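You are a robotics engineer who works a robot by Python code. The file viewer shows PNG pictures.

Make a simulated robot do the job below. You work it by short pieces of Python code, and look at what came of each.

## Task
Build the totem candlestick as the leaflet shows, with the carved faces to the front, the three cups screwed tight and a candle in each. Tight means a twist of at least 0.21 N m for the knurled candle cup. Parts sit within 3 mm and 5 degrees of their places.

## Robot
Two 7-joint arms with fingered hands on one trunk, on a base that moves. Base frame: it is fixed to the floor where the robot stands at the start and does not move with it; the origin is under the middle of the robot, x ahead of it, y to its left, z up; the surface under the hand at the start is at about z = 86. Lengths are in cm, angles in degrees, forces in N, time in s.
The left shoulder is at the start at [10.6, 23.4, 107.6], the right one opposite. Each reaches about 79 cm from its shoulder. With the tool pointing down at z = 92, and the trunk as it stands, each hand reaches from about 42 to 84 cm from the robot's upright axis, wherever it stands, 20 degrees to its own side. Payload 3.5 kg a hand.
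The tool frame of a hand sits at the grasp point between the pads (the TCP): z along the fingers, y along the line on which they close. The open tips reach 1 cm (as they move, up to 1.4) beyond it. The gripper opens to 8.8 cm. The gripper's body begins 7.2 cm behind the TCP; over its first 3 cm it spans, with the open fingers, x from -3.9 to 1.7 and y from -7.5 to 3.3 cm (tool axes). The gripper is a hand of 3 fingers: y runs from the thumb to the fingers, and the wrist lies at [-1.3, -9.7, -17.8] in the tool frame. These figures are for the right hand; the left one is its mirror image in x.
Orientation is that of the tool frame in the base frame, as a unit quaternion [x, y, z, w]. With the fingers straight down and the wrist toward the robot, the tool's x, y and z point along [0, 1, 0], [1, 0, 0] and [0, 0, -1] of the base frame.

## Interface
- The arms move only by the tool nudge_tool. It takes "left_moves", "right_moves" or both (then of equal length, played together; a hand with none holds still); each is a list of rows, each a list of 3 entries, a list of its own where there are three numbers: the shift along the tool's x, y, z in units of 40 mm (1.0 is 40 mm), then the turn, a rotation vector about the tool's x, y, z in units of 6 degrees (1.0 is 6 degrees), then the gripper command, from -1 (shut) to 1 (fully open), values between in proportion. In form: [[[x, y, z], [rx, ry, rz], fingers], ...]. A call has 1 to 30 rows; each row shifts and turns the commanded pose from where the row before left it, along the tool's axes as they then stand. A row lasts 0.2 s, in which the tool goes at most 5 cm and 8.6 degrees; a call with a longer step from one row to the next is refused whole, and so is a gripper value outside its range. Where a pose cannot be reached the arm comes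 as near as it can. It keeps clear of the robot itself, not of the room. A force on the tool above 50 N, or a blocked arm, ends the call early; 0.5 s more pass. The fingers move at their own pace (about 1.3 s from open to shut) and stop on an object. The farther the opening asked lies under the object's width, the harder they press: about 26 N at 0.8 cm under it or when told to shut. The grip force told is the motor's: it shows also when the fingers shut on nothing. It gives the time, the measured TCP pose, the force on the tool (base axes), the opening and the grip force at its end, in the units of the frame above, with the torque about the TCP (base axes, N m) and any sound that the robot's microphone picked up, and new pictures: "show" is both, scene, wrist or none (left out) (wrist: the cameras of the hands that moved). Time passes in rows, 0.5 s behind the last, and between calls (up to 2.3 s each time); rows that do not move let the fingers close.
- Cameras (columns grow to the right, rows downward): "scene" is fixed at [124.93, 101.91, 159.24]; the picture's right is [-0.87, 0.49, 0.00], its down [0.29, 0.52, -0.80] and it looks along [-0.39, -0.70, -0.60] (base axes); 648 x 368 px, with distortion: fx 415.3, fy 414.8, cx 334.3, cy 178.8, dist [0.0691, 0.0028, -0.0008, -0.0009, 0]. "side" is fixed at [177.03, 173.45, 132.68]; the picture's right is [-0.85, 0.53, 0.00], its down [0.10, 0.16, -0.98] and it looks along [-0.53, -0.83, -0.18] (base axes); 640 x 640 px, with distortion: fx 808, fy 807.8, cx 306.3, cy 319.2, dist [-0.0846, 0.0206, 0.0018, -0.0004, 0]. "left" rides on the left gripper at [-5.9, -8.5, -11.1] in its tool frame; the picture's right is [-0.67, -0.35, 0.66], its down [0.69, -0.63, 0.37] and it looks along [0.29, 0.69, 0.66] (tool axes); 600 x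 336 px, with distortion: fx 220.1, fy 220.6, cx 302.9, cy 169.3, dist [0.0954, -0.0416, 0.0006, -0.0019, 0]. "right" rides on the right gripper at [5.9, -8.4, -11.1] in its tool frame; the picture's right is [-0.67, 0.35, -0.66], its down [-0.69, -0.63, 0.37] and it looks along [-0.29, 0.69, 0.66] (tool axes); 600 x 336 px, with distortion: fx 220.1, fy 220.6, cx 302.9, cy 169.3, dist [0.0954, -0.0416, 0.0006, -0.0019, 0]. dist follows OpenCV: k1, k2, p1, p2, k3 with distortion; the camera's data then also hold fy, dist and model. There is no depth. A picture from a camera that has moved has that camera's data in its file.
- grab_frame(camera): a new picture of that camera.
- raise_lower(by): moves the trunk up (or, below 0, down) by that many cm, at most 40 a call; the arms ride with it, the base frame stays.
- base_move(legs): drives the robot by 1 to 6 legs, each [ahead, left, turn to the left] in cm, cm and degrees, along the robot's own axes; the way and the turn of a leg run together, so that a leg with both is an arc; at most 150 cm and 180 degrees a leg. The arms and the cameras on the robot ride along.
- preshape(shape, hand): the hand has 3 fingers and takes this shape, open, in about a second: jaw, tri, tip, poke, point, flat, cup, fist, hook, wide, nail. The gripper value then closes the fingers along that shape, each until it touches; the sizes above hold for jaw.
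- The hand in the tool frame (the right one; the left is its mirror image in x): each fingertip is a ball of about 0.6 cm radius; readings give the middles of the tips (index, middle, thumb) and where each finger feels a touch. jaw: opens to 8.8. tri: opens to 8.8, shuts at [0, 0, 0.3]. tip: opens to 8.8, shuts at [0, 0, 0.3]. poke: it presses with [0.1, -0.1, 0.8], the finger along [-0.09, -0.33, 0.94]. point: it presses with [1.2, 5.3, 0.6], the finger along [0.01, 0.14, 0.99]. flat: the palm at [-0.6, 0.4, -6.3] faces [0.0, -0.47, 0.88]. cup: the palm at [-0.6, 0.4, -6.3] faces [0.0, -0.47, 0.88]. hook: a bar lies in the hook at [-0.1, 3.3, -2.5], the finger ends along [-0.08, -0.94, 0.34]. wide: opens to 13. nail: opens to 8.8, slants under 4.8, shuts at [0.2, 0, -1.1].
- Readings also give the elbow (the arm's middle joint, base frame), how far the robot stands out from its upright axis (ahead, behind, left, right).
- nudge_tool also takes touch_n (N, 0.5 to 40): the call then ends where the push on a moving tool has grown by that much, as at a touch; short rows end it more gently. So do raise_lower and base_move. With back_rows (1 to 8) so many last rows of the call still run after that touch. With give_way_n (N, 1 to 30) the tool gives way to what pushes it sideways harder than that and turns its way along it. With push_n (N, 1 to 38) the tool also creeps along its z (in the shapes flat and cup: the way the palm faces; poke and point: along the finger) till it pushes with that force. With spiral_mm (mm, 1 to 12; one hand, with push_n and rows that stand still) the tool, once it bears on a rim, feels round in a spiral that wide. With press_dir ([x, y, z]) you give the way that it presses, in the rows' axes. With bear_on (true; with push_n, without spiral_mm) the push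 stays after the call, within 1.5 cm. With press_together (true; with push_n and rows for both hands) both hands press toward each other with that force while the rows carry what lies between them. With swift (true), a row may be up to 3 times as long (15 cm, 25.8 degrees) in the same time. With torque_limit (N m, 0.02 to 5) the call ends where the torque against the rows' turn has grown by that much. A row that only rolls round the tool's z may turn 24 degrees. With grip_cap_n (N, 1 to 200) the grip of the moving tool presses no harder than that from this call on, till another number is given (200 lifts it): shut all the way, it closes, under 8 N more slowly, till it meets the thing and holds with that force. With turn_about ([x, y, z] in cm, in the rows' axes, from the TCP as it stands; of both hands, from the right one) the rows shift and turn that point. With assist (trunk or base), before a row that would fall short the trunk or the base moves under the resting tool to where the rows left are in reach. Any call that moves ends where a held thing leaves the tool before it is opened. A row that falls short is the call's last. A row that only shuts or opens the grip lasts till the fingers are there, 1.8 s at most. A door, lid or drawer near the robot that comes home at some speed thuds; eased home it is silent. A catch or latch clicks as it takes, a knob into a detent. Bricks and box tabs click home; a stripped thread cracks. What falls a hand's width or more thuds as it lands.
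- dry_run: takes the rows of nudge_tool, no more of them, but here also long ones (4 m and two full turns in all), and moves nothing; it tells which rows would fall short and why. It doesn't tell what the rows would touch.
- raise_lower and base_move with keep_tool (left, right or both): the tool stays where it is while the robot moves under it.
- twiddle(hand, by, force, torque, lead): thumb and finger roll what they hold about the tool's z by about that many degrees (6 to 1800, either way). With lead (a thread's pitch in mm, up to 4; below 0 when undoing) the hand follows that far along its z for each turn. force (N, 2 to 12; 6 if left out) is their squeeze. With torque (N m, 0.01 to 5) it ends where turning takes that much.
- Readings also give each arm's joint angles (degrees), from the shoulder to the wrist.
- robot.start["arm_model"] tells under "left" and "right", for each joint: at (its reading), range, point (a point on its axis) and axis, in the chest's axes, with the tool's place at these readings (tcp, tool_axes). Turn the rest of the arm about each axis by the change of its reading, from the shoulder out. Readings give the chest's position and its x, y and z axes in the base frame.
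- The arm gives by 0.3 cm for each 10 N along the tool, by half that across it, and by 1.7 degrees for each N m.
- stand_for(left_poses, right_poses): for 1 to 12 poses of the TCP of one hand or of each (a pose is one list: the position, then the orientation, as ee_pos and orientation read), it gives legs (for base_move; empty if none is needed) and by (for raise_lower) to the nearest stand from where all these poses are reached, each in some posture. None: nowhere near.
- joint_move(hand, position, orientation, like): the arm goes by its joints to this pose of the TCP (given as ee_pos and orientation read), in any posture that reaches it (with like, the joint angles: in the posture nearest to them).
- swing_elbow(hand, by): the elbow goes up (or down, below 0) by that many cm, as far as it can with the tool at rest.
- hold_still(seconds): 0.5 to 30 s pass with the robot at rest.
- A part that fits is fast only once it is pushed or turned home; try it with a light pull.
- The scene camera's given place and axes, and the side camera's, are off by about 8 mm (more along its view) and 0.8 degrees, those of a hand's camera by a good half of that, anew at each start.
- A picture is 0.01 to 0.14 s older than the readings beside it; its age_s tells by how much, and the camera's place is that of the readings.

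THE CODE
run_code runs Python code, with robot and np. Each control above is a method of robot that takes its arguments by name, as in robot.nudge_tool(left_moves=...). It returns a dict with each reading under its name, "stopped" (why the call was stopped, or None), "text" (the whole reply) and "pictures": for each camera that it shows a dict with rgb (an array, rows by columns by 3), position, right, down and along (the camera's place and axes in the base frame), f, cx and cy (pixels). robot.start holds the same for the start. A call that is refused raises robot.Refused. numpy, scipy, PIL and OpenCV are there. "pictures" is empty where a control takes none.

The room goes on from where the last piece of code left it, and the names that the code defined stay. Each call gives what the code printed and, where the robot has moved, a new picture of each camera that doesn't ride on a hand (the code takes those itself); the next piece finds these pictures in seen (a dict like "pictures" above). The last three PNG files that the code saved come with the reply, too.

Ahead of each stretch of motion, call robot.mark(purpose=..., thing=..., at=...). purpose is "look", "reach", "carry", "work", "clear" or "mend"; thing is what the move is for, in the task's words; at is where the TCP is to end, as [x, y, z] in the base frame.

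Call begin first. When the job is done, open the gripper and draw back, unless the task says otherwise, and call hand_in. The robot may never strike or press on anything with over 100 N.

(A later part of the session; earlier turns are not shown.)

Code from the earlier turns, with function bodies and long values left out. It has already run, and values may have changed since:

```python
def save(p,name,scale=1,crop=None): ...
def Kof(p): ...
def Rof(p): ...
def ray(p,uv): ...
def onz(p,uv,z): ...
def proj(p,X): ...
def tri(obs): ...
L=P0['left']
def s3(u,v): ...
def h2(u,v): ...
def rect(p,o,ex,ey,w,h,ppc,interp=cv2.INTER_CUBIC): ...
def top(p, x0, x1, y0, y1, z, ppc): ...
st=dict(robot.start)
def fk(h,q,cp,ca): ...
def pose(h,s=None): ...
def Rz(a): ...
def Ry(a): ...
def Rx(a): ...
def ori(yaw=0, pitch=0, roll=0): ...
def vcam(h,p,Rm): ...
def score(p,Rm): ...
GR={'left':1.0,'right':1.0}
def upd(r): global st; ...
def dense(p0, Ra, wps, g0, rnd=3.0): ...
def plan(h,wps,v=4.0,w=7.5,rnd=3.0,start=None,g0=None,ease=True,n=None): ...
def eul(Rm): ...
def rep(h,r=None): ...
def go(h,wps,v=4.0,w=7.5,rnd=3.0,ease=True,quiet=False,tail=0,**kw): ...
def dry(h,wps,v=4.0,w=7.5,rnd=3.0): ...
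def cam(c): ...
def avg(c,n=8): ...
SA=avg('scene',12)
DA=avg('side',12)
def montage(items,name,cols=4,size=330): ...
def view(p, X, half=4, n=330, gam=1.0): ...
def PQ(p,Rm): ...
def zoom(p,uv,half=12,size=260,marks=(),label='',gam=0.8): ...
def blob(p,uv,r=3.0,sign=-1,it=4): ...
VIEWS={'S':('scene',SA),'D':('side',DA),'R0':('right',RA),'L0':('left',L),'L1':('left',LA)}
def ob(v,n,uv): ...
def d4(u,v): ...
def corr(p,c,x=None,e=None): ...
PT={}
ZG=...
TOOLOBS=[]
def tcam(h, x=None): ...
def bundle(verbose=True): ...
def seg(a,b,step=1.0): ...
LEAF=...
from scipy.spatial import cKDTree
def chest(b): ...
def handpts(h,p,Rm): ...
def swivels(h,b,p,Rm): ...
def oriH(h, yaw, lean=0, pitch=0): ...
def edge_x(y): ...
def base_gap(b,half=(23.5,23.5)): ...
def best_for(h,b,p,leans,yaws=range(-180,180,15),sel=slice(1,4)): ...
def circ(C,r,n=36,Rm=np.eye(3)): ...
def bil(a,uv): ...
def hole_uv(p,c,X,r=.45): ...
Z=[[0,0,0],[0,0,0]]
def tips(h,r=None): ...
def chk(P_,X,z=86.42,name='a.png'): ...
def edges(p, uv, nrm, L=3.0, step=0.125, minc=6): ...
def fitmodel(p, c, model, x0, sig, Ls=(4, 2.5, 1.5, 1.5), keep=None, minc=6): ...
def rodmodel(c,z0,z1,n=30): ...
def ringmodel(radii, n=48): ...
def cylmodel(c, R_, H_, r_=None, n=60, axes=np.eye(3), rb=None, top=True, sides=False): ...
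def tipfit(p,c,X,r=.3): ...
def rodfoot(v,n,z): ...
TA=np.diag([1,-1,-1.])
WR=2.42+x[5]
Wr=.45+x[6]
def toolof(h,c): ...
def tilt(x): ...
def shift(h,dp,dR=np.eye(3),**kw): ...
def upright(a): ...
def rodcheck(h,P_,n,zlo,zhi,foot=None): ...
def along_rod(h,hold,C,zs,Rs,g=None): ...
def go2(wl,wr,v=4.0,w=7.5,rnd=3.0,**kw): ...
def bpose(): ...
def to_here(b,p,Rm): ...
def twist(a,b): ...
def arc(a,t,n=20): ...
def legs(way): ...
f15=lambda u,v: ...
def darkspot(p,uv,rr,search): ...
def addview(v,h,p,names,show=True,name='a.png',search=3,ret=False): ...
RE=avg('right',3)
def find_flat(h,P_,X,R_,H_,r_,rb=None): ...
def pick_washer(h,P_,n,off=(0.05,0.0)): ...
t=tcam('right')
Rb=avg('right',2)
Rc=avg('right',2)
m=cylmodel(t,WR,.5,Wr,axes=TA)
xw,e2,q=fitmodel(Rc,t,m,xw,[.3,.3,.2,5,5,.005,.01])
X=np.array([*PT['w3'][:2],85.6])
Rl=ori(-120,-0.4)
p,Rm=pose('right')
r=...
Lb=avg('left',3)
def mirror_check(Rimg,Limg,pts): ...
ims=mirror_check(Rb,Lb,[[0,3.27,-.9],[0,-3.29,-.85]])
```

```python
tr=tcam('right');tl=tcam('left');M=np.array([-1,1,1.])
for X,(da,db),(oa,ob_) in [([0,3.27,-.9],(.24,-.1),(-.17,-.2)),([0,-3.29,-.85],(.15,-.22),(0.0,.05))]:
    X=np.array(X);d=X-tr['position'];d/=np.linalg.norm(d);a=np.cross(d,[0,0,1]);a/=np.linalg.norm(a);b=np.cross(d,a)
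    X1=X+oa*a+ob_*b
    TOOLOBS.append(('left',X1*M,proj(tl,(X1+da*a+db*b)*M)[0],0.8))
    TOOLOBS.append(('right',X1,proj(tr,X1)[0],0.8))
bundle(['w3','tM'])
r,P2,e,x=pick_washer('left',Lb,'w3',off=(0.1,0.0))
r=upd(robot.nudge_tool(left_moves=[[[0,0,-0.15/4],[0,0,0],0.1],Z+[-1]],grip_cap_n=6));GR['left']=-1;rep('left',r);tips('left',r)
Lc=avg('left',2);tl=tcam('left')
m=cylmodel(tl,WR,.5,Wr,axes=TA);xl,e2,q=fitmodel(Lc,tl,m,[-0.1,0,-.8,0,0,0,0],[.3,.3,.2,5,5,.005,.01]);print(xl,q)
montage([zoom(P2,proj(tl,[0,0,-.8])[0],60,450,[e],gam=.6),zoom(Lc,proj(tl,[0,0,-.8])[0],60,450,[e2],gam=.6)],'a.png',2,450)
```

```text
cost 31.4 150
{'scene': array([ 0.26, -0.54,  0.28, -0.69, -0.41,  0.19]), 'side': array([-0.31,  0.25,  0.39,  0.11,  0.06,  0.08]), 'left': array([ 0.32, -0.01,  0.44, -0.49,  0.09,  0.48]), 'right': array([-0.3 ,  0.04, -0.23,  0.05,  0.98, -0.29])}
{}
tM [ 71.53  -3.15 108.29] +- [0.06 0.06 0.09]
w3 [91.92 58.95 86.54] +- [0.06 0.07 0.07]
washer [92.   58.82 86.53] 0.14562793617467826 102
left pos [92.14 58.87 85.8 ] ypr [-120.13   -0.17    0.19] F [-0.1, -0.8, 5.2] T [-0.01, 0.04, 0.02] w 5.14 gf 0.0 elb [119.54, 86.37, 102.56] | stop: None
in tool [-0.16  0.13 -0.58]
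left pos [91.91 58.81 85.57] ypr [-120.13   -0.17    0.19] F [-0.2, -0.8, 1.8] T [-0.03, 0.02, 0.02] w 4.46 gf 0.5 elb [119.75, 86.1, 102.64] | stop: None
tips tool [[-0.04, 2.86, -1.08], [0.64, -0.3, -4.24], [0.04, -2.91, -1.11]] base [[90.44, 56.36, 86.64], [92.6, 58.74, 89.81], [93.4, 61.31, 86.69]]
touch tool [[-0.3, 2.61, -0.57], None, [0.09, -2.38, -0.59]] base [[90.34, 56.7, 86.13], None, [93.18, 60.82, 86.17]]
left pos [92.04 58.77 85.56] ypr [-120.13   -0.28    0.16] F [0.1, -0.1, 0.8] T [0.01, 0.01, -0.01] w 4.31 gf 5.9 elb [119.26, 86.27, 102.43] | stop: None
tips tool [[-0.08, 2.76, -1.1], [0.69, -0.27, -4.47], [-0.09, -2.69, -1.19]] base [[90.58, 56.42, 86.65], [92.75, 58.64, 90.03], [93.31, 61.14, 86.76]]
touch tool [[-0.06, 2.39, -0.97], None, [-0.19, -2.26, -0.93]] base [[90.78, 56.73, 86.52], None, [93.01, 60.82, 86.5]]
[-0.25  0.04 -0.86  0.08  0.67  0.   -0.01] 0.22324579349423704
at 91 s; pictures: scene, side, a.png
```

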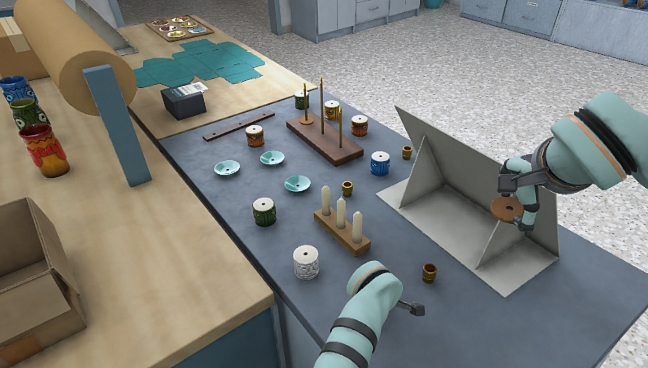

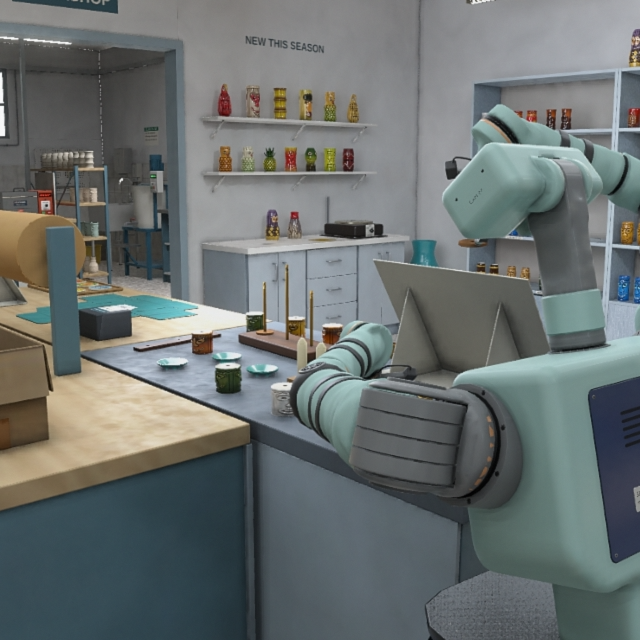

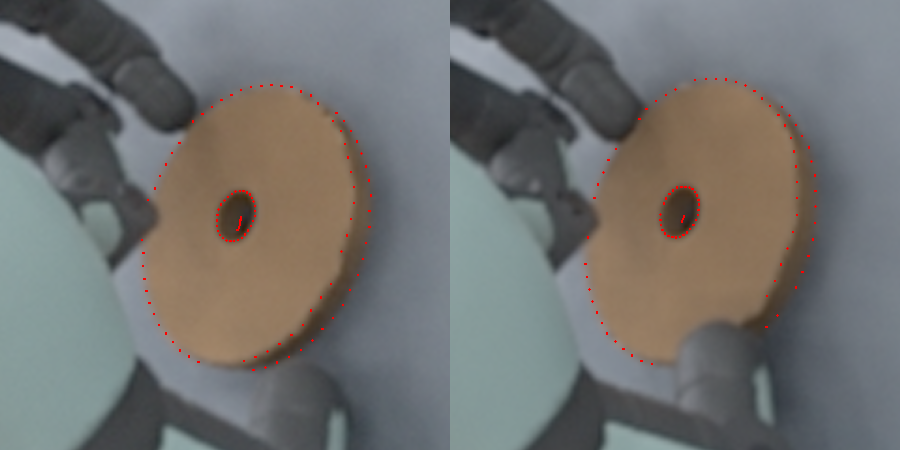

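```python
robot.mark(purpose='carry',thing='washer',at=[70.5,6.8,100])
r=shift('left',[0,0,2.4],v=0.8,grip_cap_n=5);tips('left',r)
Lc=avg('left',2)
m=cylmodel(tl,WR,.5,Wr,axes=TA);xl,e2,q=fitmodel(Lc,tl,m,xl,[.3,.3,.2,5,5,.005,.01]);print(xl,q)
montage([zoom(Lc,proj(tl,[0,0,-.8])[0],60,450,[e2],gam=.6),zoom(cam('right'),proj(t,[0,0,-.8])[0],60,450,gam=.6)],'a.png',2,450)
```

```text
left pos [92.03 58.75 87.85] ypr [-120.13   -0.28    0.16] F [0.0, -0.8, 0.1] T [0.01, -0.01, 0.0] w 4.15 gf 4.9 elb [119.35, 86.09, 103.72] | stop: None
tips tool [[-0.07, 2.67, -1.14], [0.75, -0.19, -4.83], [-0.06, -2.56, -1.14]] base [[90.62, 56.47, 88.98], [92.75, 58.52, 92.68], [93.26, 60.99, 89.0]]
touch tool [[-0.25, 2.6, -0.42], None, [-0.49, -2.26, -0.46]] base [[90.51, 56.63, 88.26], None, [92.74, 60.95, 88.32]]
[-0.38  0.12 -0.49 -0.01  6.68 -0.   -0.01] 0.14929206746210907
at 93 s; pictures: scene, side, a.png
```

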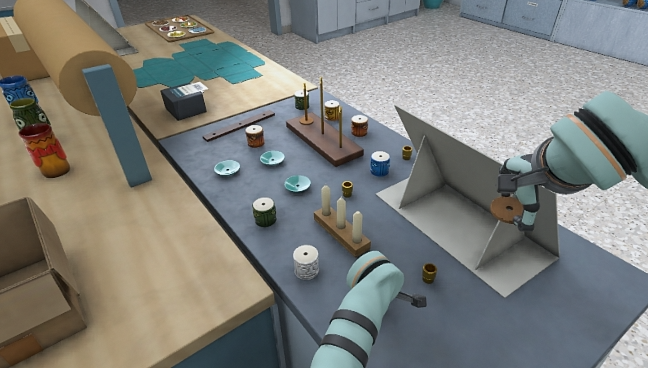

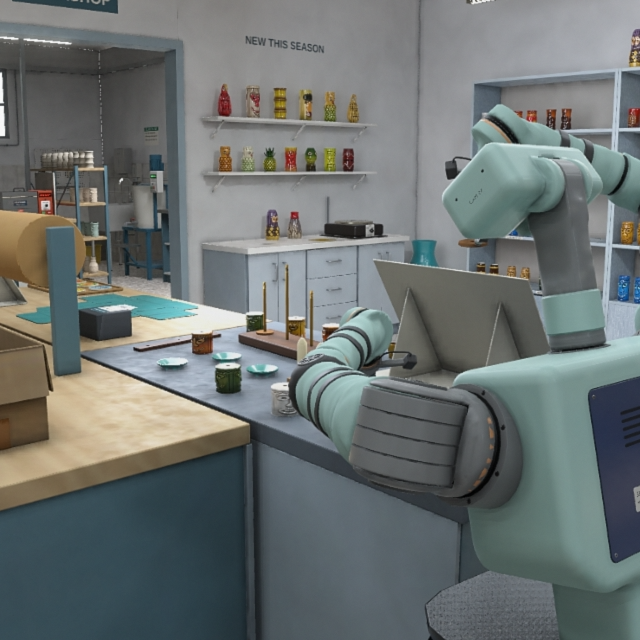

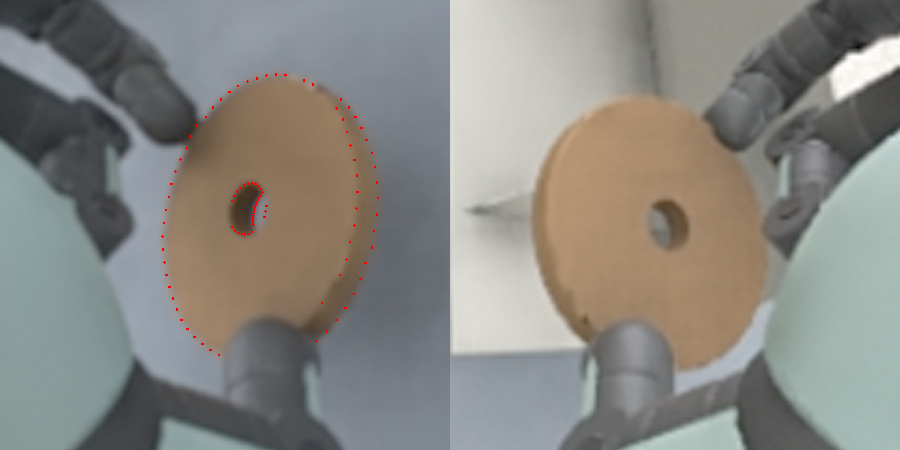

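```python
robot.mark(purpose='mend',thing='washer',at=[92.0,58.8,85.7])
p,Rm=pose('left')
r=go('left',[([p[0],p[1],86.2],Rm)],v=0.8)
r=upd(robot.nudge_tool(left_moves=[[[-0.15/4,0,0.1/4],[0,0,0],-1]]+[Z+[-1]]*7,push_n=4,grip_cap_n=2));rep('left',r);tips('left',r)
Lc=avg('left',2)
m=cylmodel(tl,WR,.5,Wr,axes=TA);xl,e2,q=fitmodel(Lc,tl,m,[-.3,.1,-.65,0,0,0,0],[.3,.3,.3,5,5,.005,.01]);print(xl,q)
montage([zoom(Lc,proj(tl,[0,0,-.8])[0],60,450,[e2],gam=.6)],'a.png',1,450)
```

```text
left pos [92.04 58.86 86.31] ypr [-120.13   -0.28    0.16] F [0.1, 1.0, -0.5] T [-0.02, -0.01, -0.02] w 4.15 gf 4.9 elb [119.3, 86.19, 102.78] | stop: None
left pos [91.91 58.98 85.96] ypr [-120.13   -0.17    0.19] F [0.3, -0.5, 5.0] T [-0.04, 0.01, 0.02] w 4.13 gf 1.5 elb [119.26, 86.3, 102.59] | stop: None
tips tool [[0.0, 2.68, -1.04], [0.71, -0.31, -4.27], [-0.13, -2.59, -1.09]] base [[90.56, 56.66, 86.99], [92.66, 58.89, 90.23], [93.09, 61.28, 87.06]]
touch tool [[-0.22, 2.38, -0.57], None, [-0.41, -2.28, -0.57]] base [[90.52, 57.03, 86.52], None, [92.7, 61.16, 86.54]]
[-0.49  0.06 -0.57  0.05  0.75 -0.   -0.  ] 0.20477837156002926
at 96 s; pictures: scene, side, a.png
```

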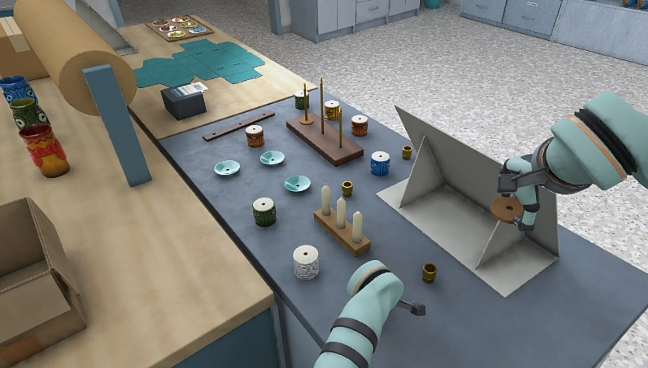

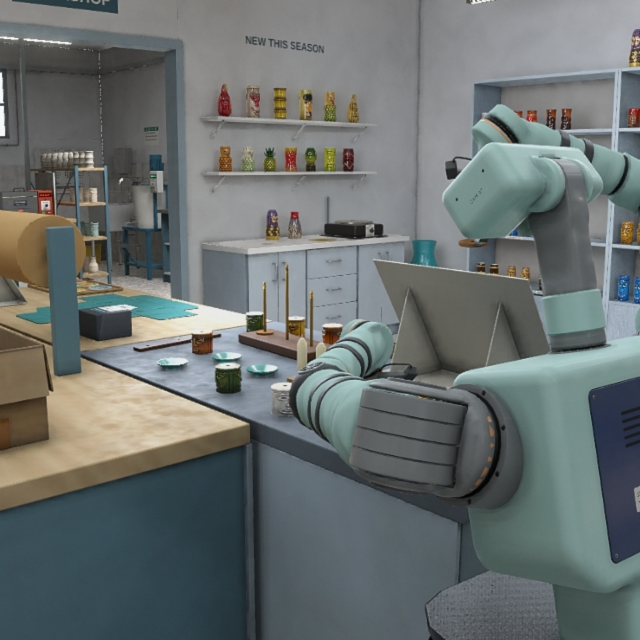

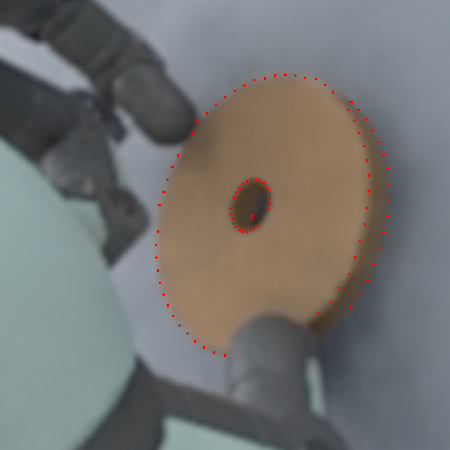

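```python
rows=[Z+[0.14]]*2+[[[-0.26/4,0.03/4,0],[0,0,0],0.14]]*2+[Z+[0.14]]*5
r=upd(robot.nudge_tool(left_moves=rows,push_n=2.5));GR['left']=0.14;rep('left',r);tips('left',r)
Lc=avg('left',1);m=cylmodel(tl,WR,.5,Wr,axes=TA);xl,e2,q=fitmodel(Lc,tl,m,[0,0,-.8,0,0,0,0],[.3,.3,.3,1,1,.005,.01]);print(xl,q)
r=upd(robot.nudge_tool(left_moves=[[[0,0,-0.12/4],[0,0,0],0.14],Z+[-1]],grip_cap_n=6));GR['left']=-1;rep('left',r);tips('left',r)
Lc=avg('left',2)
m=cylmodel(tl,WR,.5,Wr,axes=TA);xl,e2,q=fitmodel(Lc,tl,m,[0,0,-.8,0,0,0,0],[.3,.3,.3,5,5,.005,.01]);print(xl,q)
robot.mark(purpose='carry',thing='washer',at=[70.5,6.8,100])
r=shift('left',[0,0,2.4],v=0.8,grip_cap_n=5);tips('left',r)
Ld=avg('left',2);xl,e3,q=fitmodel(Ld,tl,m,xl,[.3,.3,.3,5,5,.005,.01]);print(xl,q)
montage([zoom(Lc,proj(tl,[0,0,-.8])[0],60,450,[e2],gam=.6),zoom(Ld,proj(tl,[0,0,-.8])[0],60,450,[e3],gam=.6)],'a.png',2,450)
```

```text
left pos [91.52 59.07 85.8 ] ypr [-120.13   -0.17    0.19] F [0.3, 0.3, 4.0] T [-0.06, 0.1, 0.01] w 4.95 gf 0.0 elb [119.11, 86.19, 102.91] | stop: None
tips tool [[0.01, 3.09, -0.89], [0.71, -0.3, -3.91], [0.02, -3.22, -0.96]] base [[89.97, 56.39, 86.68], [92.27, 58.97, 89.71], [93.15, 61.84, 86.77]]
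touch tool [[-0.18, 3.02, -0.29], None, None] base [[89.85, 56.55, 86.08], None, None]
[ 0.05  0.01 -0.75 -0.06 -0.09 -0.   -0.01] 0.230982414863157
left pos [91.53 59.07 85.98] ypr [-120.13   -0.28    0.16] F [-1.1, 0.7, 3.0] T [0.09, -0.03, 0.0] w 4.17 gf 6.6 elb [119.04, 86.37, 102.75] | stop: None
tips tool [[0.03, 2.71, -1.11], [0.69, -0.26, -4.38], [0.03, -2.67, -1.13]] base [[90.19, 56.71, 87.08], [92.24, 58.94, 90.36], [92.89, 61.36, 87.12]]
touch tool [[0.13, 2.47, -0.6], None, [-0.14, -2.32, -0.64]] base [[90.4, 56.87, 86.57], None, [92.57, 61.15, 86.63]]
[ 0.05  0.06 -0.61  0.09  0.48 -0.   -0.01] 0.21343560636968
left pos [91.49 59.24 88.01] ypr [-120.13   -0.28    0.16] F [-0.4, 0.7, 0.1] T [-0.01, -0.01, 0.02] w 4.16 gf 5.1 elb [118.87, 86.07, 103.7] | stop: None
tips tool [[0.03, 2.71, -1.11], [0.7, -0.25, -4.77], [0.03, -2.67, -1.13]] base [[90.15, 56.88, 89.11], [92.2, 59.09, 92.78], [92.85, 61.53, 89.15]]
touch tool [[0.04, 2.41, -0.63], None, [-0.14, -2.34, -0.5]] base [[90.31, 57.13, 88.63], None, [92.54, 61.33, 88.52]]
[ 0.06  0.02 -0.57 -0.41  0.23 -0.   -0.  ] 0.1328867332585284
at 102 s; pictures: scene, side, a.png
```

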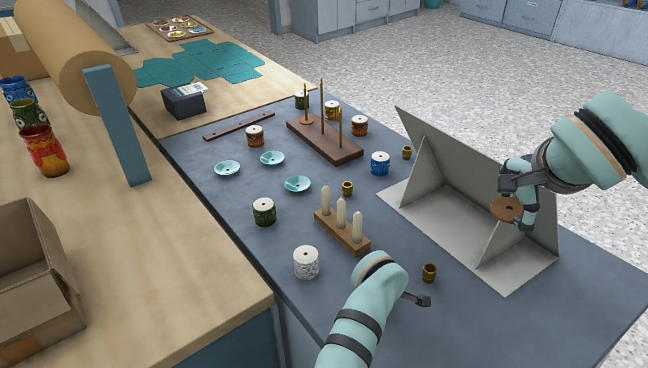

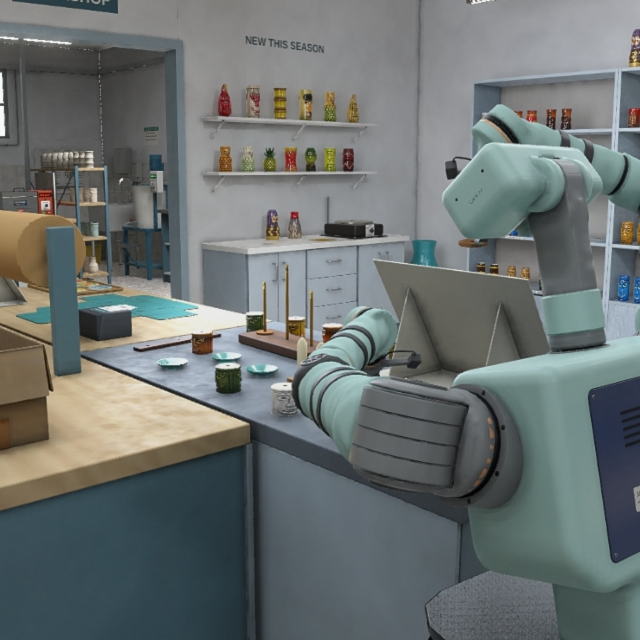

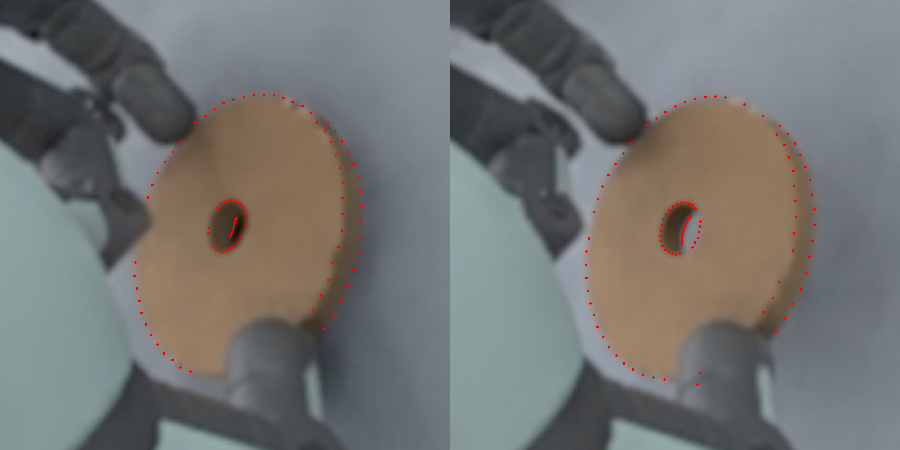

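```python
p,Rm=pose('left')
r=go('left',[(p+[2,2,12],Rm),([125,78,120],ori(-112))],v=3,rnd=8);tips('left',r)
Sc=corr(SA,'scene');Dc=corr(DA,'side')
for n,a,b in [('c1',(467,406),(729,389)),('c2',(514,441),(803,409)),('c3',(564,483),(884,427))]:
    PT[n],e=tri([(Sc,s3(*a)),(Dc,d4(*b))]);print(n,PT[n],e)
PT['cup3']=tri([(Sc,s3(779,652)),(corr(RE,'right'),f15(346,269)),(corr(Lb,'left'),f15(562,16))])[0]
PT['cup2']=tri([(Sc,s3(532,401)),(corr(RE,'right'),f15(371,106)),(corr(L,'left'),h2(708,234))])[0]
PT['cup1']=tri([(Sc,s3(711,293)),(corr(VIEWS['L2'][1],'left'),f15(622,289)),(corr(L,'left'),h2(954,326))])[0]
print(PT['cup1'],PT['cup2'],PT['cup3'])
def cloud(skip=()):
    C=[LEAF]
    for n in 'LMR': C.append(seg(PT['t'+n],PT['s'+n]))
    for n in ['c1','c2','c3']:
        if n not in skip: C+=[circ([*PT[n][:2],z],1.0,6) for z in np.arange(89,PT[n][2]+.1,1.5)]+[PT[n][None]]
    for n in ZG['bead']:
        if n not in skip: C+=[circ([*PT[n][:2],z],2.8,10) for z in (88,91.4)]
    return np.concatenate(C)
KD=cKDTree(cloud(['white']))
out=[]
for hd in [8,25,40,55,70]:
  for by in range(0,50,5):
    bx=max(x for x in np.arange(0,30,.5) if base_gap((x,by,hd))>3)
    for dz in [0,8]:
        b=(bx,by,hd,dz);be=best_for('right',b,[*PT['white'][:2],89.3],[35,50],range(-30,61,15),slice(1,4))
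        if be[0]>0: out.append((b,be))
out.sort(key=lambda o:-o[1][0])
for b,be in out[:14]: print(np.array(b),*be)
```

```text
left pos [124.97  77.74 120.23] ypr [-112.01   -0.2    -0.16] F [-0.4, 0.7, 0.3] T [-0.03, 0.06, -0.02] w 4.16 gf 5.1 elb [149.43, 96.71, 119.44] | stop: None
tips tool [[0.03, 2.71, -1.11], [0.7, -0.25, -4.77], [-0.13, -2.58, -1.1]] base [[123.98, 75.21, 121.33], [125.72, 77.69, 125.0], [125.82, 80.18, 121.34]]
touch tool [[0.06, 2.41, -0.5], None, [-0.41, -2.23, -0.5]] base [[124.12, 75.48, 120.72], None, [125.43, 79.96, 120.74]]
c1 [88.49 31.29 97.47] [0.02, 0.02]
c2 [87.27 36.67 97.21] [0.04, 0.04]
c3 [86.51 42.89 97.33] [0.03, 0.03]
[53.48 18.52 89.69] [78.59 24.94 89.57] [78.09 58.95 89.8 ]
[10. 15. 70.  0.] 1.0 0 35 57.2 [-2.18  1.02  1.09  1.09  0.91  0.71]
[10.5 10.  70.   0. ] 0.1 -15 35 56.9 [-2.41  0.09  0.09  0.09  0.09  0.09]
at 107 s; pictures: scene, side
```

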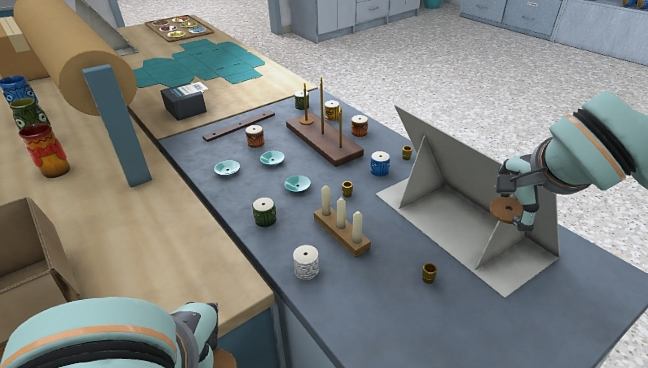

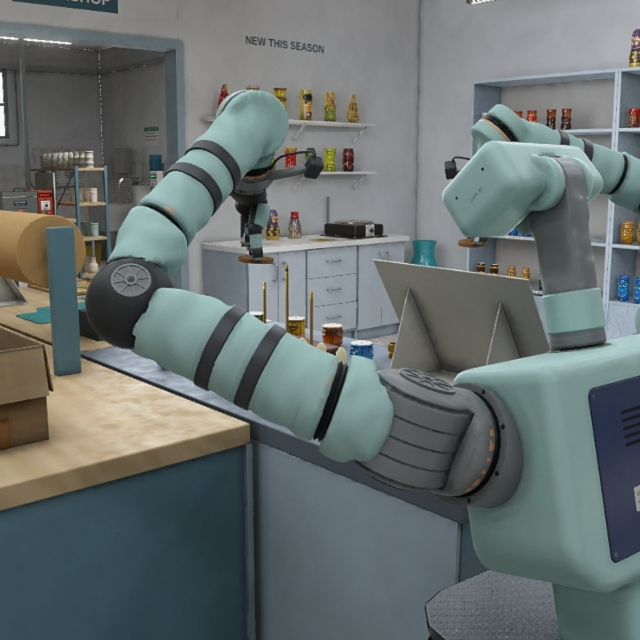

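```python
def search(h,n,z,leans,yaws,hds,bys,dzs,top=6,sel=slice(1,4),skip=()):
    global KD
    KD=cKDTree(cloud([n,'white',*skip]));out=[]
    for hd in hds:
      for by in bys:
        bx=max(x for x in np.arange(0,32,.5) if base_gap((x,by,hd))>3)
        for dz in dzs:
            b=(bx,by,hd,dz);be=best_for(h,b,[*PT[n][:2],z],leans,yaws,sel)
            if be[0]>0: out.append((b,be))
    out.sort(key=lambda o:-o[1][0]);print(h,n)
    for b,be in out[:top]: print('  ',np.array(b),*be)
search('right','green2',89.3,[35,50],range(-45,46,15),[8,25,40,55],range(5,45,5),[0,8,15],8)
search('left','green2',89.3,[35,50],range(15,106,15),[8,-10,-25,-40],range(-35,5,5),[0,8,15],6)
search('right','c3',95,[0,30,50],range(-30,76,15),[8,25,40,55],range(5,45,5),[0,10],6,skip=['green2','c1','c2'])
search('left','c3',95,[0,30],range(-30,106,15),[8,-10,-25,-40],range(-20,50,8),[0,15,30],6,skip=['green2','c1','c2'])
```

```text
right green2
   [ 9. 40. 25.  0.] 5.0 -45 50 57.2 [2.38 4.97 5.07 5.07 4.13 2.11]
   [ 7. 30. 40.  0.] 5.0 -45 35 57.4 [2.62 4.99 4.99 4.99 4.99 4.16]
   [ 7. 25. 55.  8.] 5.0 -45 35 56.7 [2.43 4.99 4.99 4.99 4.99 4.99]
   [ 6.5 30.  55.   8. ] 4.9 -45 50 56.1 [2.07 5.07 5.07 4.94 5.07 4.04]
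   [ 6.5 35.  40.   0. ] 4.5 -45 50 56.2 [2.28 5.07 5.07 4.49 3.62 0.85]
   [ 6.5 30.  55.   0. ] 4.5 -30 35 57.0 [2.62 5.56 5.93 4.53 5.02 3.39]
   [ 7. 30. 40.  8.] 4.3 -45 50 57.3 [4.02 5.07 5.07 4.34 4.81 5.07]
   [14.5 40.   8.   0. ] 4.1 -45 50 57.4 [4.09 5.07 4.72 4.1  4.45 2.44]
left green2
   [ 12. -10. -40.   0.] 5.7 75 35 56.1 [4.64 5.8  6.26 5.69 4.93 2.89]
   [ 12. -10. -40.   8.] 5.6 75 35 57.3 [5.76 6.37 6.32 5.61 4.16 2.17]
   [ 13.5 -15.  -25.    8. ] 5.3 75 50 57.2 [4.03 5.27 5.32 5.32 5.04 3.42]
   [ 11.5  -5.  -40.    0. ] 4.9 90 35 56.9 [3.89 4.87 5.25 5.02 4.14 2.12]
   [ 23. -20.   8.   0.] 4.8 75 50 57.1 [3.36 5.16 5.32 4.82 3.7  1.96]
   [ 11.5  -5.  -40.    8. ] 4.7 90 50 55.8 [4.46 5.45 5.71 4.66 4.63 2.48]
right c3
   [ 8. 20. 55. 10.] 5.6 30 50 54.6 [3.05 5.67 7.44 5.63 4.44 6.14]
   [10.  5. 55. 10.] 5.0 30 30 56.6 [3.42 5.02 5.96 6.35 4.99 5.33]
   [ 9. 10. 55. 10.] 4.9 30 30 55.1 [3.15 4.9  5.89 6.28 4.67 4.99]
   [ 8.5 15.  55.  10. ] 4.9 45 30 56.8 [3.23 4.86 5.84 6.13 5.78 4.46]
   [17. 25.  8. 10.] 4.7 15 50 56.5 [2.8  4.67 6.11 5.68 4.8  5.94]
   [11.5 20.  25.  10. ] 4.7 15 50 56.3 [2.81 4.74 6.2  5.51 4.55 6.03]
left c3
   [  8.  20. -40.  30.] 2.5 75 0 57.1 [ 5.66  5.33  4.18  2.47  0.5  -0.91]
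   [  9.  12. -40.  30.] 2.2 75 0 57.3 [ 5.58  5.11  3.91  2.22  0.47 -0.87]
   [  6.5  28.  -40.   30. ] 1.9 60 0 56.5 [ 4.86  4.66  3.65  1.9  -0.12 -1.64]
   [  4.5  44.  -40.   30. ] 1.8 -30 0 56.9 [ 4.43  4.3   3.39  1.83 -0.02 -1.45]
   [  5.5  36.  -40.   30. ] 1.6 -30 0 55.7 [ 5.06  4.73  3.58  1.65 -0.6  -2.18]
   [  9.5  12.  -25.   30. ] 1.5 60 0 57.3 [ 4.21  3.89  2.88  1.46 -0.12 -1.26]
at 107 s; pictures: none, as the robot has not moved
```

```python
robot.mark(purpose='carry',thing='washers',at=[71.5,-3.2,112])
r=upd(robot.base_move(legs=legs([(33,124,-82),(-3,84,0),(3,8,0)])));print(r['stopped'],st['robot x, y, heading']);rep('left');rep('right')
Rc=avg('right',3);Lc=avg('left',3)
m=cylmodel(t,WR,.5,Wr,axes=TA);xw,e2,q=fitmodel(Rc,tcam('right'),m,xw,[.3,.3,.2,5,5,.005,.01]);print(xw,q)
m=cylmodel(tl,WR,.5,Wr,axes=TA);xl,e3,q=fitmodel(Lc,tl,m,xl,[.3,.3,.2,5,5,.005,.01]);print(xl,q)
save(Rc,'r.png',1.5);save(Lc,'l.png',1.5)
```

```text
[ -6.59 -71.05   4.8 ] gap 7.2
[ -1.01 -58.69  82.  ] gap 15.5
[  6. -76.   0.] gap 13.5
None [2.69, 4.77, 1.1]
left pos [ 50.18  23.89 120.27] ypr [-24.08  -0.12  -0.19] F [0.0, 0.4, -1.1] T [0.0, -0.01, 0.0] w 4.14 gf 5.4 elb [31.92, 48.68, 119.5] | stop: None
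right pos [ 51.48 -18.91 120.01] ypr [-32.36   0.09  -0.31] F [0.7, 0.8, 0.0] T [-0.01, 0.0, 0.03] w 4.18 gf 5.0 elb [27.23, -37.54, 127.66] | stop: None
[ 0.17 -0.11 -0.82 -4.54  3.31 -0.    0.01] 0.18801679026916043
[-0.08  0.11 -0.52  1.11 -2.76 -0.   -0.01] 0.2313552617587753
at 118 s; pictures: scene, side, r.png, l.png
```

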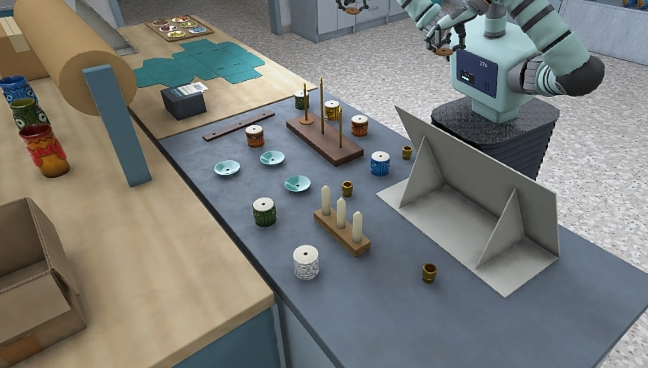

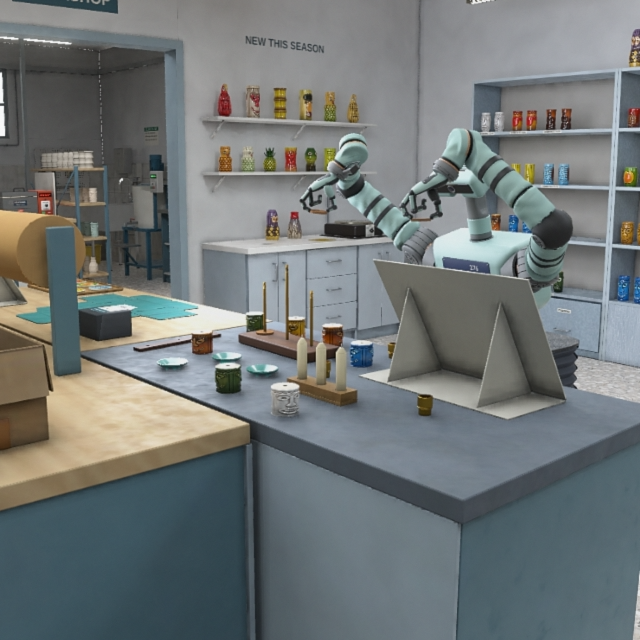

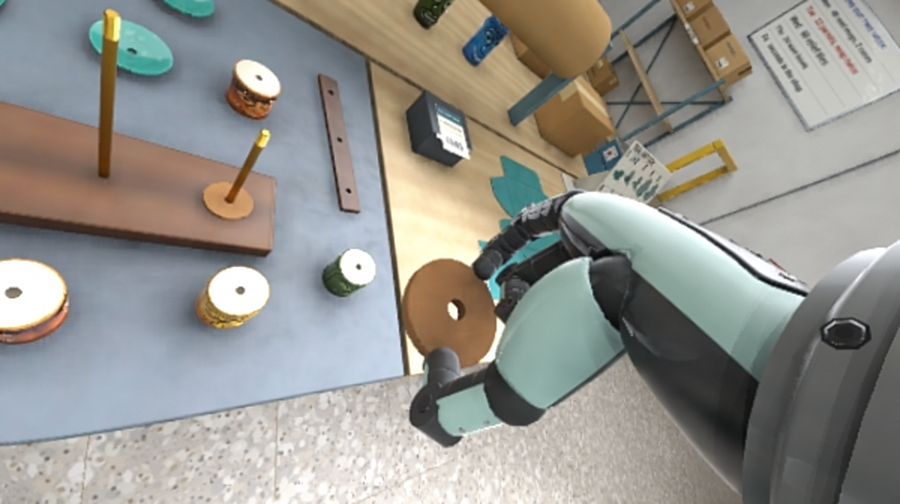

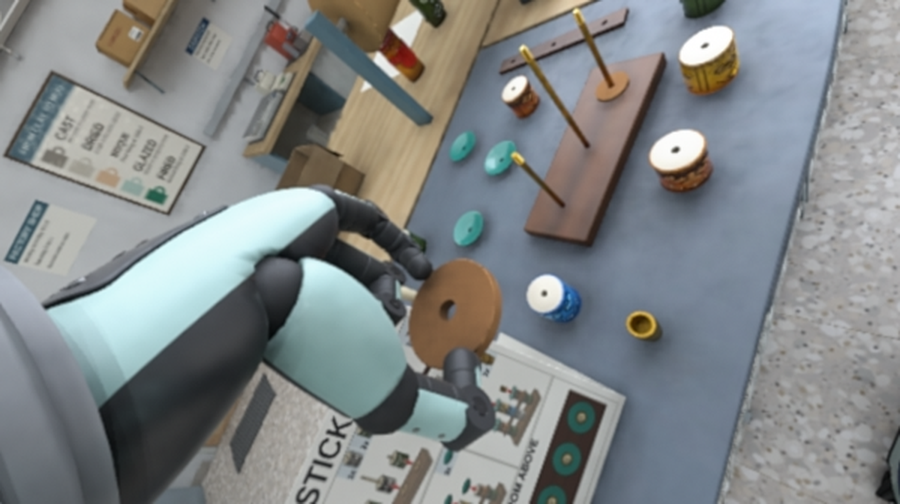

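```python
ims=addview('R10','right',Rc,['brown1','yellow','green1','brown2','bar1','bar2','bar3','d2'],ret=True,search=2)+addview('L10','left',Lc,['brown1','yellow','blue','brown2'],ret=True,search=2)
for v,n in [('R10','M'),('L10','M'),('L10','L')]: ob(v,'s'+n,rodfoot(v,'t'+n,88.66)[0])
bundle(['tL','tM','tR','green1'])
def held_fit(h,P_,x0,R_,H_,r_,rb=None,sig=(.3,.3,.2,5,5,.005,.01)):
    t_=tcam(h);m=cylmodel(t_,R_,H_,r_,axes=TA,rb=rb);x,e,q=fitmodel(P_,t_,m,[*x0[:5],0,0],sig);return x,e,q
def over(h,x,H_,tip,gap,yaw,lean=0):
    ax=tilt(x)[:,2];R1_=oriH(h,yaw,lean);Rn=upright(R1_@ax)@R1_
    return tip+[0,0,gap]-Rn@(x[:3]-H_*ax),Rn
def align(h,x,R_,H_,r_,n,foot,zlo=None,zhi=None,rb=None,name='a.png',sig=(.3,.3,.2,5,5,.005,.01)):
    P_=avg(h,3);tip=PT[n]
    x,e2,q=held_fit(h,P_,x,R_,H_,r_,rb,sig);ax=tilt(x)[:,2];hb=x[:3]-H_*ax
    c,xr,e=rodcheck(h,P_,n,zlo or foot+.3,zhi or tip[2]-3.2,foot);pt,Rt=toolof(h,c);W=pt+Rt@hb
    print('held',x[:5],'q',round(q,2),len(e2),'| rod',xr,len(e),'| hole',W,'axis',Rt@ax);d=np.array([*(xr[:2]-W[:2]),tip[2]-W[2]]);print('offset',d,'by map',(tip-W))
    D3=corr(avg('side',6),'side');S3=corr(avg('scene',6),'scene');a=Rt@ax
    montage([zoom(P_,proj(c,W-[0,0,1])[0],75,440,[e,e2],gam=.65),zoom(D3,proj(D3,W+H_/3*a)[0],18,440,[proj(D3,circ(W,rb or R_)),proj(D3,circ(W+H_*a,R_)),proj(D3,seg(tip,tip-[0,0,4]))]),zoom(S3,proj(S3,W+H_/2*a)[0],15,440,[proj(S3,circ(W+H_*a,R_)),proj(S3,W+H_*a),proj(S3,seg(tip-[0,0,2],tip-[0,0,7]))])],name,3,440)
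    return x,d,Rt@ax,P_
xl,_,_=held_fit('left',Lc,xl,WR,.5,Wr);xw,_,_=held_fit('right',Rc,xw,WR,.5,Wr)
tg,Rn=over('left',xl,.5,PT['tL'],0.9,8)
robot.mark(purpose='carry',thing='washer',at=(tg-[0,0,5]).tolist())
r=go('left',[(tg+[-3,2,8],Rn),(tg,Rn)],v=3,rnd=6)
xl,d,a,P_=align('left',xl,WR,.5,Wr,'tL',88.66)
```

```text
cost 36.5 180
{'scene': array([ 0.28, -0.54,  0.28, -0.69, -0.43,  0.19]), 'side': array([-0.28,  0.26,  0.37,  0.11,  0.05,  0.08]), 'left': array([ 0.3 ,  0.01,  0.49, -0.47,  0.15,  0.5 ]), 'right': array([-0.3 ,  0.04, -0.23,  0.05,  0.96, -0.3 ])}
{}
green1 [ 66.93 -28.59  91.45] +- [0.07 0.06 0.07]
tL [ 70.49   6.84 102.8 ] +- [0.07 0.06 0.09]
tM [ 71.52  -3.15 108.29] +- [0.06 0.05 0.09]
tR [ 72.55 -13.14 102.8 ] +- [0.07 0.06 0.09]
left pos [ 60.28  15.28 115.29] ypr [-5.27  0.22 -1.29] F [0.1, 0.5, 0.5] T [0.01, -0.02, 0.02] w 2.9 gf 0.2 elb [38.83, 40.05, 119.19] | stop: stopped in row 7 (left hand): the held thing left the tool; the commanded pose is now the measured one
held [-0.14 -0.17 -1.05  6.03  0.04] q 0.34 46 | rod [70.68  6.95  0.35] 60 | hole [ 60.19  15.21 115.88] axis [0.1  0.01 0.99]
offset [ 10.48  -8.26 -13.08] by map [ 10.3   -8.36 -13.08]
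at 121 s; pictures: scene, side, a.png
```

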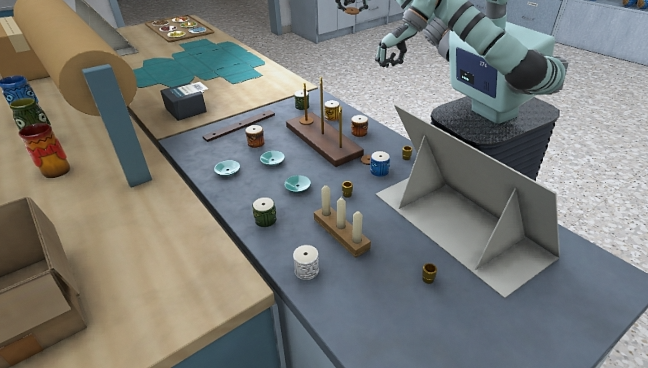

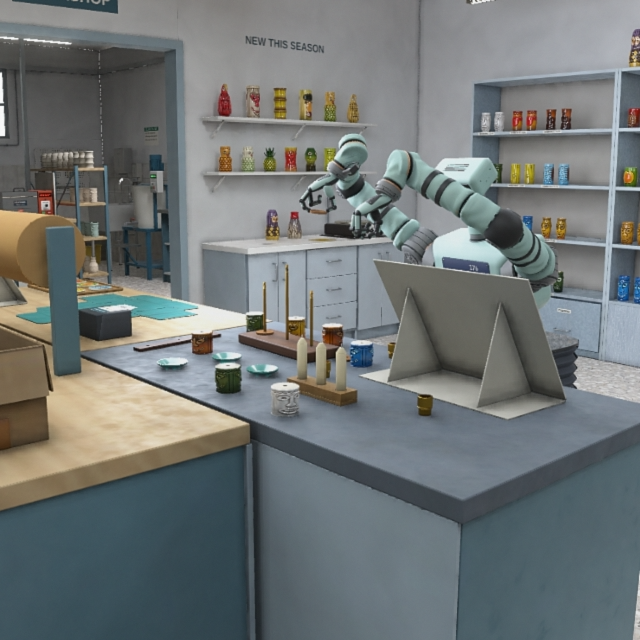

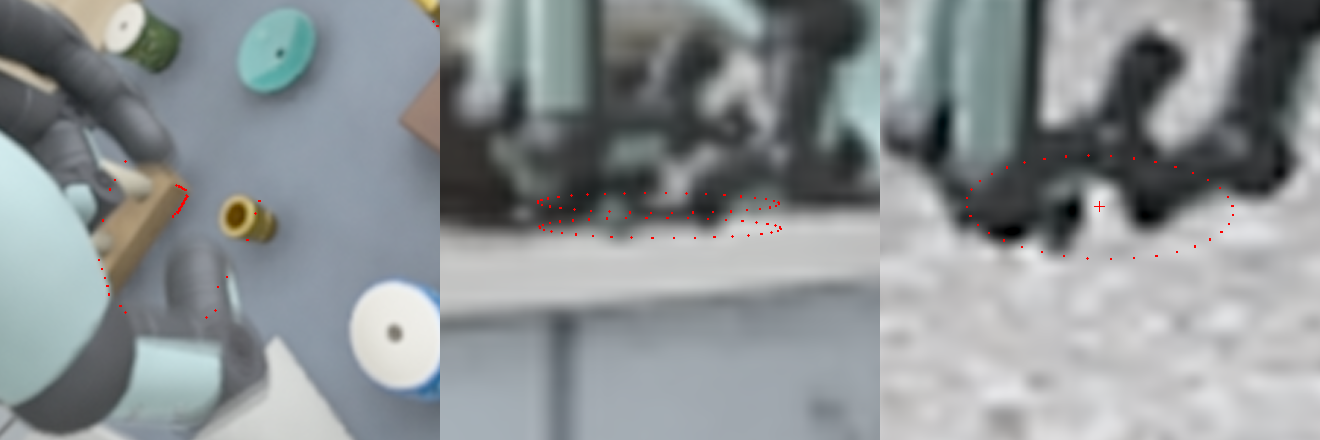

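```python
print([l for l in r['text'].split('\n') if 'sound' in l or 'thud' in l])
save(P_,'l.png',1.5);Lf=P_
Rc=avg('right',2);xw,_,_=held_fit('right',Rc,xw,WR,.5,Wr);print(xw)
tg,Rn=over('right',xw,.5,PT['tM'],0.9,-15)
robot.mark(purpose='carry',thing='washer',at=(tg-[0,0,5]).tolist())
r=go('right',[(tg+[-3,-2,5],Rn),(tg,Rn)],v=2.5,w=5,rnd=5)
xw,d,a,P_=align('right',xw,WR,.5,Wr,'tM',88.66)
```

```text
['heard: thud, thud']
[ 0.17 -0.12 -0.82 -4.63  3.41 -0.    0.01]
right pos [ 71.62  -3.26 108.72] ypr [-14.99  -4.73   3.63] F [0.2, 0.1, 0.0] T [0.01, 0.0, -0.01] w 4.18 gf 5.5 elb [41.46, -21.63, 120.73] | stop: None
held [ 0.19 -0.13 -0.86 -4.82  3.53] q 0.18 98 | rod [71.35 -3.31  0.38] 60 | hole [ 71.65  -3.22 108.99] axis [-0. -0.  1.]
offset [-0.3  -0.09 -0.7 ] by map [-0.13  0.07 -0.7 ]
at 125 s; pictures: scene, side, l.png, a.png
```

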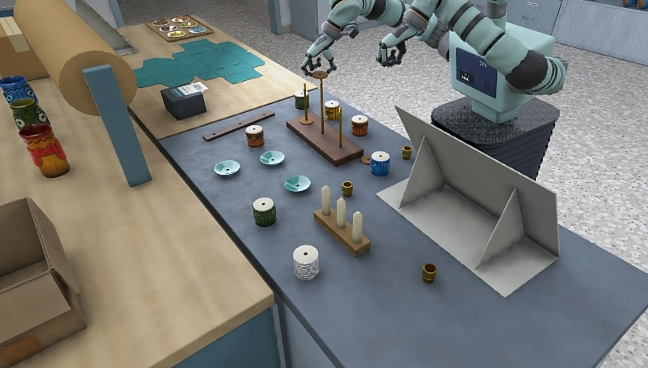

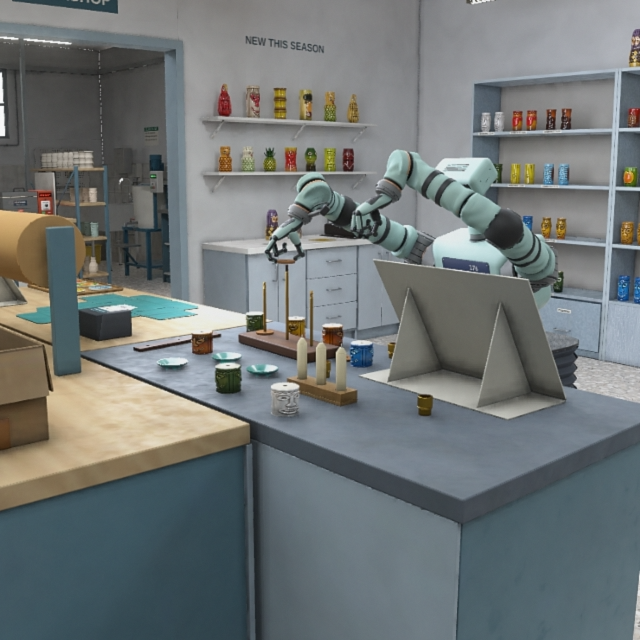

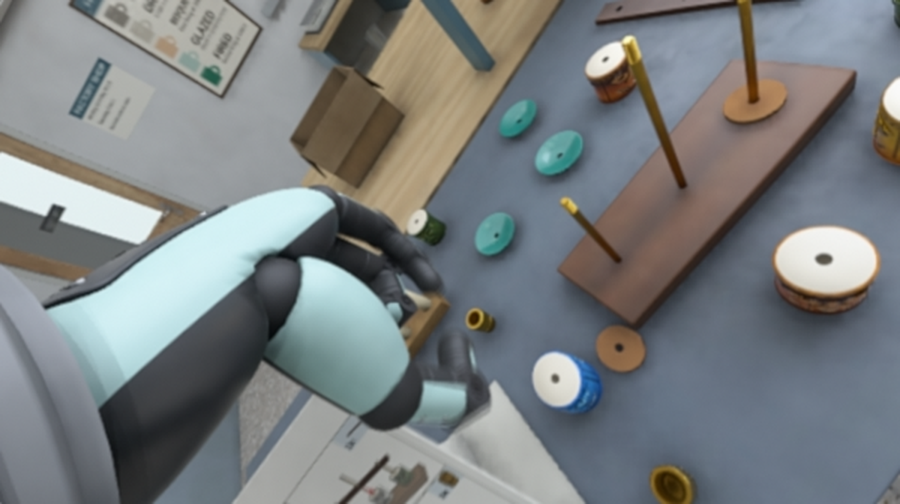

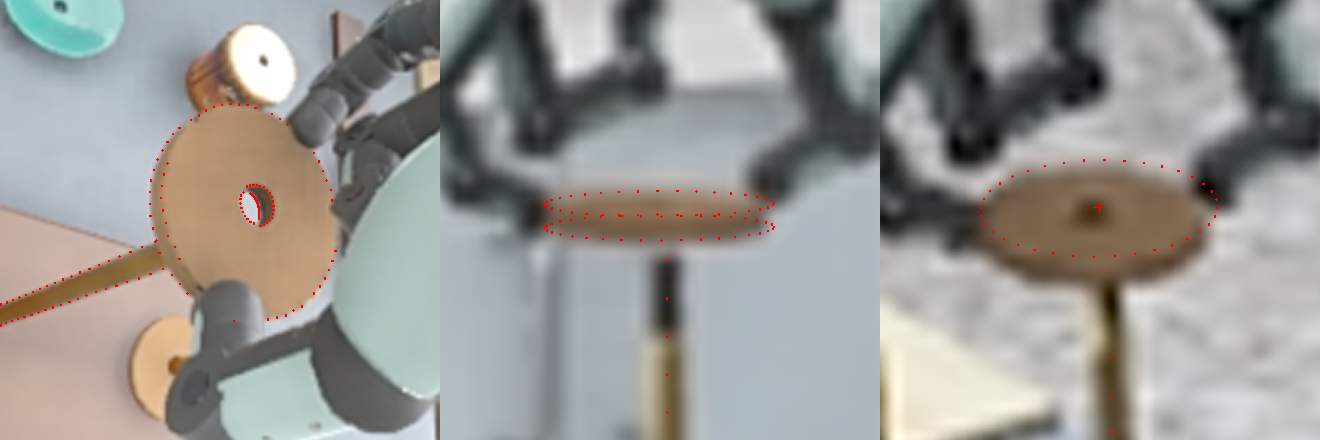

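```python
p,Rm=pose('right');d=np.array([-0.33,-0.07,0])
r=go('right',[(p+d+[0,0,-.2],Rm),(p+d+[0,0,-1.8],Rm)],v=0.35,rnd=0,touch_n=2)
if not r['stopped']:
    r=shift('right',[0,0,-3.5],v=0.9,touch_n=3)
Ra=avg('right',1);D3=corr(avg('side',3),'side')
montage([zoom(Ra,proj(t,xw[:3])[0],75,440,gam=.7),zoom(D3,proj(D3,PT['tM']-[0,0,2])[0],25,440)],'a.png',2,440)
```

```text
right pos [ 71.46  -3.5  107.23] ypr [-14.99  -4.73   3.63] F [0.8, 0.6, 0.1] T [0.01, 0.02, -0.04] w 4.18 gf 4.9 elb [41.58, -22.63, 120.33] | stop: stopped in row 7 (right hand): the force on the tool changed by as much as was asked; the commanded pose now lies on the row's line, as far along as the tool got
at 127 s; pictures: scene, side, a.png
```

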